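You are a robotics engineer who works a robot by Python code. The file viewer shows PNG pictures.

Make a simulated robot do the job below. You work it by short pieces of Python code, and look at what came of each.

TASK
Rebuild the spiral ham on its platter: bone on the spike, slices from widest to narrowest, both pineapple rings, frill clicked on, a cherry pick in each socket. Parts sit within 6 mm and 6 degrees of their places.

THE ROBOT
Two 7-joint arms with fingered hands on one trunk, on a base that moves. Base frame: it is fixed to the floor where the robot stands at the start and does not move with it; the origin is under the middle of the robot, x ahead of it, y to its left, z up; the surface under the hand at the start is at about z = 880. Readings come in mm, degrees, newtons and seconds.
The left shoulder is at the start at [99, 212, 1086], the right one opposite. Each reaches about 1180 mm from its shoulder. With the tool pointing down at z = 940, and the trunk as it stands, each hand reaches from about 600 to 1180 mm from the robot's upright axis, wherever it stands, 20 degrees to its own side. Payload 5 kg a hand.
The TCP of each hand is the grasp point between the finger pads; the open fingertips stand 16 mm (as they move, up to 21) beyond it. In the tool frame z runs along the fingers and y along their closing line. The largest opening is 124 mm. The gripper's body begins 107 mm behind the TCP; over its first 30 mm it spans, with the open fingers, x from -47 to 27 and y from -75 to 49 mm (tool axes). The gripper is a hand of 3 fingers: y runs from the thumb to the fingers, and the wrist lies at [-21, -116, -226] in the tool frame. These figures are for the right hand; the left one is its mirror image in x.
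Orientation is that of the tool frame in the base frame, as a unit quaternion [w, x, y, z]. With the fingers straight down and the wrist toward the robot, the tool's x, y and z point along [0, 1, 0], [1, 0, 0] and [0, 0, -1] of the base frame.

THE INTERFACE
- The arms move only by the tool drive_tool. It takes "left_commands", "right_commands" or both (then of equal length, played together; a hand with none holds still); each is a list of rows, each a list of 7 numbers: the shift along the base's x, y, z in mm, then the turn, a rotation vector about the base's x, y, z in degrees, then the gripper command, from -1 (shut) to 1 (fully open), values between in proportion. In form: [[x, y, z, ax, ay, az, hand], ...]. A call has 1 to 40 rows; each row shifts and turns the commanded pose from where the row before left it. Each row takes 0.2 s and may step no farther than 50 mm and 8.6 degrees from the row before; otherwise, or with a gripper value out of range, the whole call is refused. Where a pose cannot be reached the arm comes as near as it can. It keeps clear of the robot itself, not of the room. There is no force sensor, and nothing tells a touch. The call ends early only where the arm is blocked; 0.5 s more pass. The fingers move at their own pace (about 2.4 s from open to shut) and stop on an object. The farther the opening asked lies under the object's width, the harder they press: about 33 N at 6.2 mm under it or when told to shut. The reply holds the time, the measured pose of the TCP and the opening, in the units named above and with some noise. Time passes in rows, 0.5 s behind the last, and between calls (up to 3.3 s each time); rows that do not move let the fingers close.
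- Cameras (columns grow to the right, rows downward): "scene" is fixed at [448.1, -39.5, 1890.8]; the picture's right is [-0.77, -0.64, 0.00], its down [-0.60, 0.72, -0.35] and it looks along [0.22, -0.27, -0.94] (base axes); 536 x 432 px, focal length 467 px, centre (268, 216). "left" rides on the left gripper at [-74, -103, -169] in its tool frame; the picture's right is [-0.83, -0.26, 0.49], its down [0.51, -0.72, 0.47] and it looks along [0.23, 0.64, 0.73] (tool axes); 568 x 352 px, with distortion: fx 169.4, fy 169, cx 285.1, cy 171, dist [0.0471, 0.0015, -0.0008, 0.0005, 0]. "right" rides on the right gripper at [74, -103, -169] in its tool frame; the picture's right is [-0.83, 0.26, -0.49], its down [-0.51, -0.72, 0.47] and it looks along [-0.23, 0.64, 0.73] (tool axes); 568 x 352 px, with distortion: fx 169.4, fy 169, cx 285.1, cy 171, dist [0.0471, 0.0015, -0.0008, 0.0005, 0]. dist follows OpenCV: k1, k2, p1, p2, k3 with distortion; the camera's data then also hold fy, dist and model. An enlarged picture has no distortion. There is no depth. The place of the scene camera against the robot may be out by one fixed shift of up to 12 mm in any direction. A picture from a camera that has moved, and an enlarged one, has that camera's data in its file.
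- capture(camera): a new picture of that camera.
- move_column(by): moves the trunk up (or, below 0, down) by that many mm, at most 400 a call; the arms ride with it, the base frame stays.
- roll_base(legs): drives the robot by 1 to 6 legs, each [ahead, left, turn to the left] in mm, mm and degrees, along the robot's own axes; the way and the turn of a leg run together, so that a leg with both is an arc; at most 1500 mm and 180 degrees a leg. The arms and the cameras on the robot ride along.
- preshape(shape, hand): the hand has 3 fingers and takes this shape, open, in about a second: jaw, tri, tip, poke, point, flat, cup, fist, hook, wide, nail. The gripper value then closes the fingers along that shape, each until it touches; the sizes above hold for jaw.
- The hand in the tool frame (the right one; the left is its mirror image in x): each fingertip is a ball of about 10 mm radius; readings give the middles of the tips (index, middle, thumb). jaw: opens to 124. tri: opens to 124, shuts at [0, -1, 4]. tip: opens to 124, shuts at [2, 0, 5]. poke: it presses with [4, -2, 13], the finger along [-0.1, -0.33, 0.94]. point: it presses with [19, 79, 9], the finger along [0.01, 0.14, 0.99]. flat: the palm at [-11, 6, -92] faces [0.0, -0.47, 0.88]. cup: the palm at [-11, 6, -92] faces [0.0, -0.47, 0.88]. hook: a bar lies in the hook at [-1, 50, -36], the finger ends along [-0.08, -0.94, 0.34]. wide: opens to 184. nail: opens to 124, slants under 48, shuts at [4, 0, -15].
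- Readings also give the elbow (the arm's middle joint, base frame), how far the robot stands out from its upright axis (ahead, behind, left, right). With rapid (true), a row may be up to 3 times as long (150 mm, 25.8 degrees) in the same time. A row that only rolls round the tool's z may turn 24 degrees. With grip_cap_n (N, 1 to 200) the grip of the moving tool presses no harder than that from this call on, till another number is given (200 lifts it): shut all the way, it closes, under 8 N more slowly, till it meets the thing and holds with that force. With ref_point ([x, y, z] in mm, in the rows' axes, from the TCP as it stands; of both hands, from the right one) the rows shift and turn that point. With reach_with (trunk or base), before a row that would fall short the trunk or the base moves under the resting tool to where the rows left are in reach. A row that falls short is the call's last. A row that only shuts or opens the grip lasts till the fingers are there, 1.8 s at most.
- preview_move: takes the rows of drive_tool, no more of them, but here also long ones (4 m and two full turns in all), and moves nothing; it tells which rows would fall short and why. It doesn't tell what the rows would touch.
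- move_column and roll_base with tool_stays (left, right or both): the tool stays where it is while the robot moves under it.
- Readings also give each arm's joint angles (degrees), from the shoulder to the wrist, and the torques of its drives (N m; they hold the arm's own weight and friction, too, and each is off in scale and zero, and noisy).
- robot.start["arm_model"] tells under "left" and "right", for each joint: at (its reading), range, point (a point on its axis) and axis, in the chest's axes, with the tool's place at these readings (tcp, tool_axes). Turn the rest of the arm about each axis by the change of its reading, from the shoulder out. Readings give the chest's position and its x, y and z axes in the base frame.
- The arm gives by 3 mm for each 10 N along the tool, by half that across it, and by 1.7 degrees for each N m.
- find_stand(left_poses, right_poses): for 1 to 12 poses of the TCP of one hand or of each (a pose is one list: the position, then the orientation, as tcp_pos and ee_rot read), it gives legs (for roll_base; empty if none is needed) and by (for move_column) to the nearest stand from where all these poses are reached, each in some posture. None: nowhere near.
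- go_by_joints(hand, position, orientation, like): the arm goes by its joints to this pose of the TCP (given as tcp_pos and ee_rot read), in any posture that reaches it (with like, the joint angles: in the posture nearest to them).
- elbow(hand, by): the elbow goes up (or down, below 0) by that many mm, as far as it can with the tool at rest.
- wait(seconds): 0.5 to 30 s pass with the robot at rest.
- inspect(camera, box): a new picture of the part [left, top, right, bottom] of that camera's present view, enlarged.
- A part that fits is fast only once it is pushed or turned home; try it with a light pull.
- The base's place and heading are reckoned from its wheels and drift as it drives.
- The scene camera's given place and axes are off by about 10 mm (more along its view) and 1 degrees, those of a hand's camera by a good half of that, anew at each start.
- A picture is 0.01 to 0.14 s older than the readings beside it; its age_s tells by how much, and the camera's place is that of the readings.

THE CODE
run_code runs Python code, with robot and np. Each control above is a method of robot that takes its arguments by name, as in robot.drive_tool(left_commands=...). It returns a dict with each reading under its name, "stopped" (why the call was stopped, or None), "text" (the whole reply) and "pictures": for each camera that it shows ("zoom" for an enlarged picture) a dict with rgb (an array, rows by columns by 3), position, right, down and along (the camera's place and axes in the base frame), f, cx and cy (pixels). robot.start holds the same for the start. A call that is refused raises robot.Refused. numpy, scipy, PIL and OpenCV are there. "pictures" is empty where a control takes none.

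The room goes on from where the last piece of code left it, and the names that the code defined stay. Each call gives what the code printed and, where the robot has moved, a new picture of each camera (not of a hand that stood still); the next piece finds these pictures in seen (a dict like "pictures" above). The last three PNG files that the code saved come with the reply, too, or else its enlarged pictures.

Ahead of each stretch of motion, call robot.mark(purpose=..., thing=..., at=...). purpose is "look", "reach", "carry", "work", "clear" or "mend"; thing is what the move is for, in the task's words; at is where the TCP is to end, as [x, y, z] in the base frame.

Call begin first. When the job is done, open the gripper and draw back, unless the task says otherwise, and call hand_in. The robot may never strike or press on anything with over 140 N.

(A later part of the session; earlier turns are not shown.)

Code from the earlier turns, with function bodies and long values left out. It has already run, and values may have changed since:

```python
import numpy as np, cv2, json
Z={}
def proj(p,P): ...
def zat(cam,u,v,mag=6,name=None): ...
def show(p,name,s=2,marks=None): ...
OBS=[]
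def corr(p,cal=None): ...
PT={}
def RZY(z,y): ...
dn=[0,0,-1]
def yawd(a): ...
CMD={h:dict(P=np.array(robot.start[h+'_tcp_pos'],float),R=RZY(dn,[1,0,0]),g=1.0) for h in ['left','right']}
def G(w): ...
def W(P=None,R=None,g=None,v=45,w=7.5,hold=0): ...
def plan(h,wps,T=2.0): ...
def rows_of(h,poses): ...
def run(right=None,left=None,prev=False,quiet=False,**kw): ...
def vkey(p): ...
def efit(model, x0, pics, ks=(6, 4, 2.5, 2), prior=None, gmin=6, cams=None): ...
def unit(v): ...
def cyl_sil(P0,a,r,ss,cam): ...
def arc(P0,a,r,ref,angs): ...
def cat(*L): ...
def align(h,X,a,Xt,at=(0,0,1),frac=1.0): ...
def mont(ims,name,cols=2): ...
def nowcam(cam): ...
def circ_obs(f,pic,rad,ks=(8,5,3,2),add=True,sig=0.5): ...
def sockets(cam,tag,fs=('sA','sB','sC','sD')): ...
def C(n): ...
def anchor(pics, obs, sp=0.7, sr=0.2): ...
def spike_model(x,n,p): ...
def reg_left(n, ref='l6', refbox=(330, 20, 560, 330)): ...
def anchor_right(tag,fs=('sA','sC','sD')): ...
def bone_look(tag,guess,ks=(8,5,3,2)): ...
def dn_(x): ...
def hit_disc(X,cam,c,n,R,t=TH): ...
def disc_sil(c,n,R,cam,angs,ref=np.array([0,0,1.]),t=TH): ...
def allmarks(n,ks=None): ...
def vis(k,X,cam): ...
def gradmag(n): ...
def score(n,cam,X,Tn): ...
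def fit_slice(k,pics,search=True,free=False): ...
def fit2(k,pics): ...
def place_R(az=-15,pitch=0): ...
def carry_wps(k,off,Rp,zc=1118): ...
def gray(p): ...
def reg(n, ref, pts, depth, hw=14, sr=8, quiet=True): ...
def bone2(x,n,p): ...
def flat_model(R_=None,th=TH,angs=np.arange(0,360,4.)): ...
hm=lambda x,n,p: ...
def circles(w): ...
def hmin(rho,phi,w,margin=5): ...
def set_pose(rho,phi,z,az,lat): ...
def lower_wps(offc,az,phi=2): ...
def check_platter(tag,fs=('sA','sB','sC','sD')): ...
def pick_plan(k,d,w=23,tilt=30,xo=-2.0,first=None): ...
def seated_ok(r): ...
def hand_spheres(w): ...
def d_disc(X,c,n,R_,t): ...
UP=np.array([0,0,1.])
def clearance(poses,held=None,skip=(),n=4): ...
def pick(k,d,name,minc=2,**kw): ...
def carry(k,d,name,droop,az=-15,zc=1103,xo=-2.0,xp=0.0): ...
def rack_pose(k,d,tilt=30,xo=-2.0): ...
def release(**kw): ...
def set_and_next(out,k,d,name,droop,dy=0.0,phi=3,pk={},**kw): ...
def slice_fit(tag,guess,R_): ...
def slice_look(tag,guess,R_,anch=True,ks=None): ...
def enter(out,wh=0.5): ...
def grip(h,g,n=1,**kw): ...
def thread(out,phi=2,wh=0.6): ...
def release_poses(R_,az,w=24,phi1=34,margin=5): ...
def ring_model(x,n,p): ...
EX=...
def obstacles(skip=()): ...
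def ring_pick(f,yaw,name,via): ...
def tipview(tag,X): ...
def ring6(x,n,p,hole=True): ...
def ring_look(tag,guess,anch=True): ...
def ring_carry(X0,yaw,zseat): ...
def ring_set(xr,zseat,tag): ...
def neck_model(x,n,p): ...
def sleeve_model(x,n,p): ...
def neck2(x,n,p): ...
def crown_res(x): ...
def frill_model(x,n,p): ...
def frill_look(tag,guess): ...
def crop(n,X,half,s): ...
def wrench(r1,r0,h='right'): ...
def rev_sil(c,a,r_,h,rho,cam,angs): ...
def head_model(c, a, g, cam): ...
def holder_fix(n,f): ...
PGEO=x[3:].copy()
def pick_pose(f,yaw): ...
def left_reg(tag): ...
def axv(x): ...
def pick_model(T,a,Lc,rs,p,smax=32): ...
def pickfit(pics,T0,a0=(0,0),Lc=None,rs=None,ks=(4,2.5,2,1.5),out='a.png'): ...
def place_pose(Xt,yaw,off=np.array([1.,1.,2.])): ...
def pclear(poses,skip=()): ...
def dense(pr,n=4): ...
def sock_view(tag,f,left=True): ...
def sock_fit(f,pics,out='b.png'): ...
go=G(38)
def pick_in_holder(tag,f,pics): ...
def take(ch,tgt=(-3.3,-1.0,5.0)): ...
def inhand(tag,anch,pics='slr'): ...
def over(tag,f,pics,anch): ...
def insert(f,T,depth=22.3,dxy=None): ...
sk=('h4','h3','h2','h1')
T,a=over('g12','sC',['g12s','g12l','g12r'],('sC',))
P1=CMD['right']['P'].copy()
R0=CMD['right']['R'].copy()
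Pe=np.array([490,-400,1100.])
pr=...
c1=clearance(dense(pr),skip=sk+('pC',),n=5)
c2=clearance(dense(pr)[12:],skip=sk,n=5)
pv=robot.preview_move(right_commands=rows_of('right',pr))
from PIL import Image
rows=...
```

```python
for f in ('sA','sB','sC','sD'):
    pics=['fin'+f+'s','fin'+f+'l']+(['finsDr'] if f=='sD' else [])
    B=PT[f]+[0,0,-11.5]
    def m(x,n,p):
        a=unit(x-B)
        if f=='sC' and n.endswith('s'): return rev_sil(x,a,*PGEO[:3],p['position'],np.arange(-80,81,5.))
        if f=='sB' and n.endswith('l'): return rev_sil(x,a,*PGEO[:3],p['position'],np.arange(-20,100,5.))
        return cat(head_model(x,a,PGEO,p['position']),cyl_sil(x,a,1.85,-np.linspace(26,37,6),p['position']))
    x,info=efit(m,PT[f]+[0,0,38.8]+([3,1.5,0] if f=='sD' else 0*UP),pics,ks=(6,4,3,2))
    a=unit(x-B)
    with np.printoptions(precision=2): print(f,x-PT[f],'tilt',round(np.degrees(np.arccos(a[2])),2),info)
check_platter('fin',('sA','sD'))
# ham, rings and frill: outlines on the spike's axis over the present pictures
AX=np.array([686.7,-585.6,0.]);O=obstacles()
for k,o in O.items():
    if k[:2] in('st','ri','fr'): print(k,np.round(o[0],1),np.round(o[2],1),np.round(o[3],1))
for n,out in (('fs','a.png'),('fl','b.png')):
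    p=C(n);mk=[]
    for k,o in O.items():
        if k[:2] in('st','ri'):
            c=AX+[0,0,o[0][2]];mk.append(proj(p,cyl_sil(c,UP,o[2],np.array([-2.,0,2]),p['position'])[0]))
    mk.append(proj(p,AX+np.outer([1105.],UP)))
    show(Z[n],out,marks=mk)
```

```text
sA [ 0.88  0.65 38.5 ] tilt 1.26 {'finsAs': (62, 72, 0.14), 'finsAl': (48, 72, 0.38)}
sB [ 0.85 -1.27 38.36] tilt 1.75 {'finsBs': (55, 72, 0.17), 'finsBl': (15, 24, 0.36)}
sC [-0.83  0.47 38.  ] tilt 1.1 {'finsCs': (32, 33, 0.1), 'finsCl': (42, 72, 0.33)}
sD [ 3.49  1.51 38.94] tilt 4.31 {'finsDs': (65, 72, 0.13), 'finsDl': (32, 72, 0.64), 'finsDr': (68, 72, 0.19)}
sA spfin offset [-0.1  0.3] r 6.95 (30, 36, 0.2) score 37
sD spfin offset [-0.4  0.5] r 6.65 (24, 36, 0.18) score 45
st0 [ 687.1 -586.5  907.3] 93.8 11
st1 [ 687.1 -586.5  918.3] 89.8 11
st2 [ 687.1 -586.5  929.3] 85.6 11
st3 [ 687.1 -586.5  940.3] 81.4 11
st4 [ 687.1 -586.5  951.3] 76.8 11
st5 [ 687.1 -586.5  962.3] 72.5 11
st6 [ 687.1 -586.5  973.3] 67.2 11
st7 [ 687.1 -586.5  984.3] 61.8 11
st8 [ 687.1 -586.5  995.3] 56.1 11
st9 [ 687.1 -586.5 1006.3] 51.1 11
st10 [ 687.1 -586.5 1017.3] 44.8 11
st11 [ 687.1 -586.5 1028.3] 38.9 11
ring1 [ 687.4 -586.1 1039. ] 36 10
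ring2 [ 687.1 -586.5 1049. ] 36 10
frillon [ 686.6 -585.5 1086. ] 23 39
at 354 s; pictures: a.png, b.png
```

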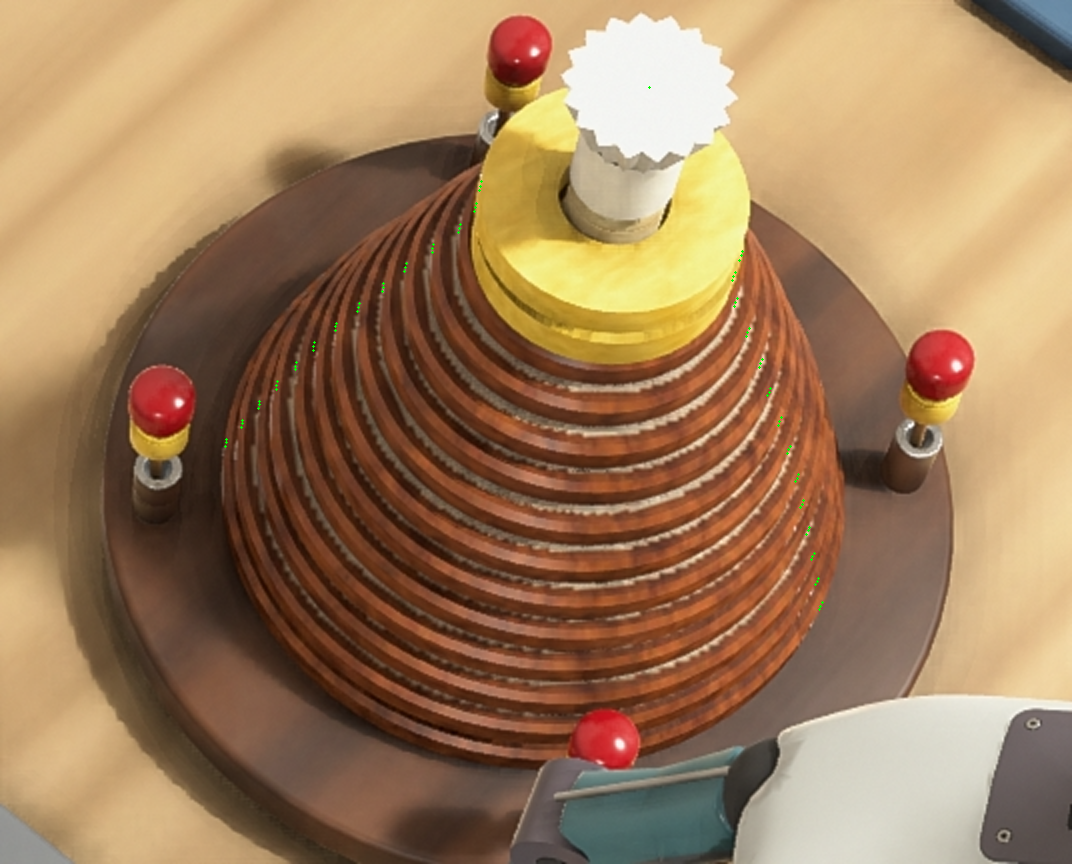

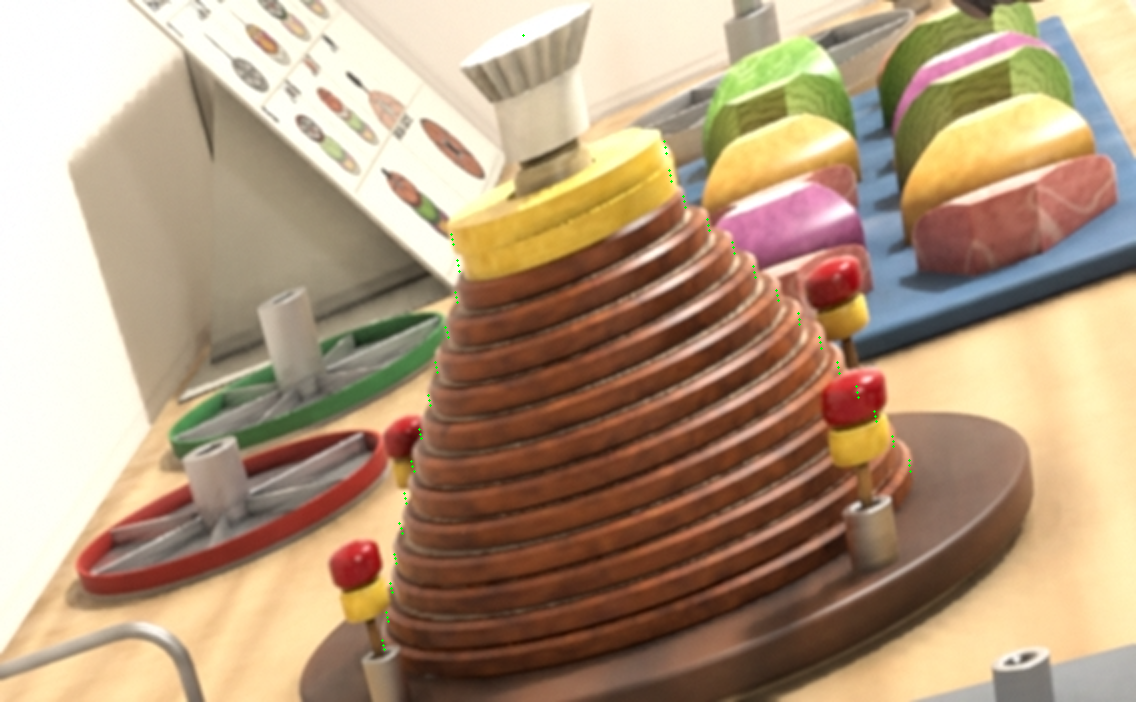

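```python
zat('scene',*proj(corr(nowcam('scene')),PT['sD']+[0,0,30])[0],6,'sDb')
B=PT['sD']+[0,0,-11.5]
for n in ('sDa','finsDs','sDb'):
    m=lambda x,n,p: head_model(np.array([x[0],x[1],PT['sD'][2]+38.9]),unit(np.array([x[0],x[1],PT['sD'][2]+38.9])-B),PGEO,p['position'])
    x,info=efit(m,PT['sD'][:2]+[3.4,1.5],[n],ks=(5,3,2))
    with np.printoptions(precision=2): print(n,x-PT['sD'][:2],info)
p=robot.capture(camera='scene')['pictures']['scene']
Image.fromarray(np.concatenate([cv2.resize(robot.start['pictures']['scene']['rgb'],None,fx=1.5,fy=1.5),cv2.resize(p['rgb'],None,fx=1.5,fy=1.5)],1)).save('a.png')
```

```text
sDa [3.56 1.24] {'sDa': (60, 60, 0.15)}
finsDs [3.57 1.25] {'finsDs': (58, 60, 0.14)}
sDb [3.55 1.26] {'sDb': (59, 60, 0.13)}
at 357 s; pictures: a.png
```

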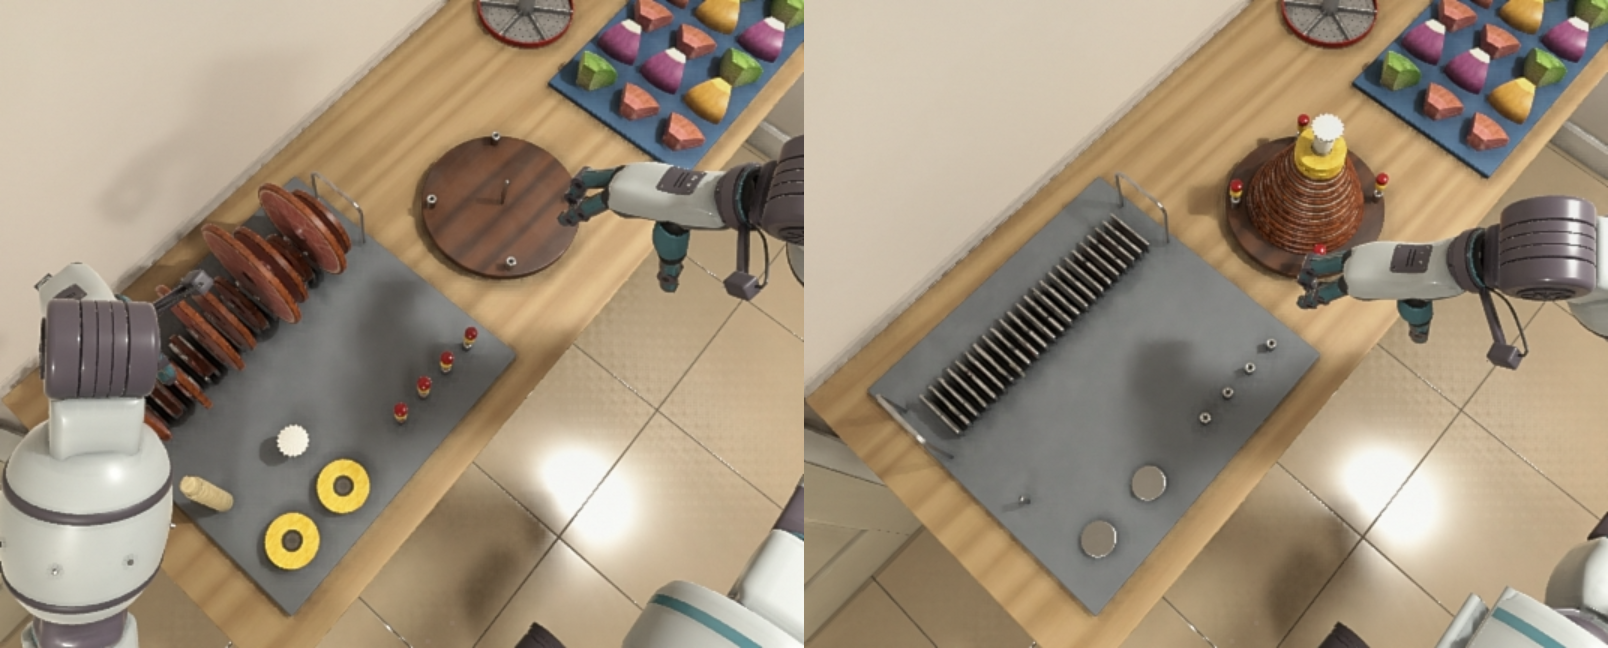

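Request:
hand_in()

```text
Handed in.
```

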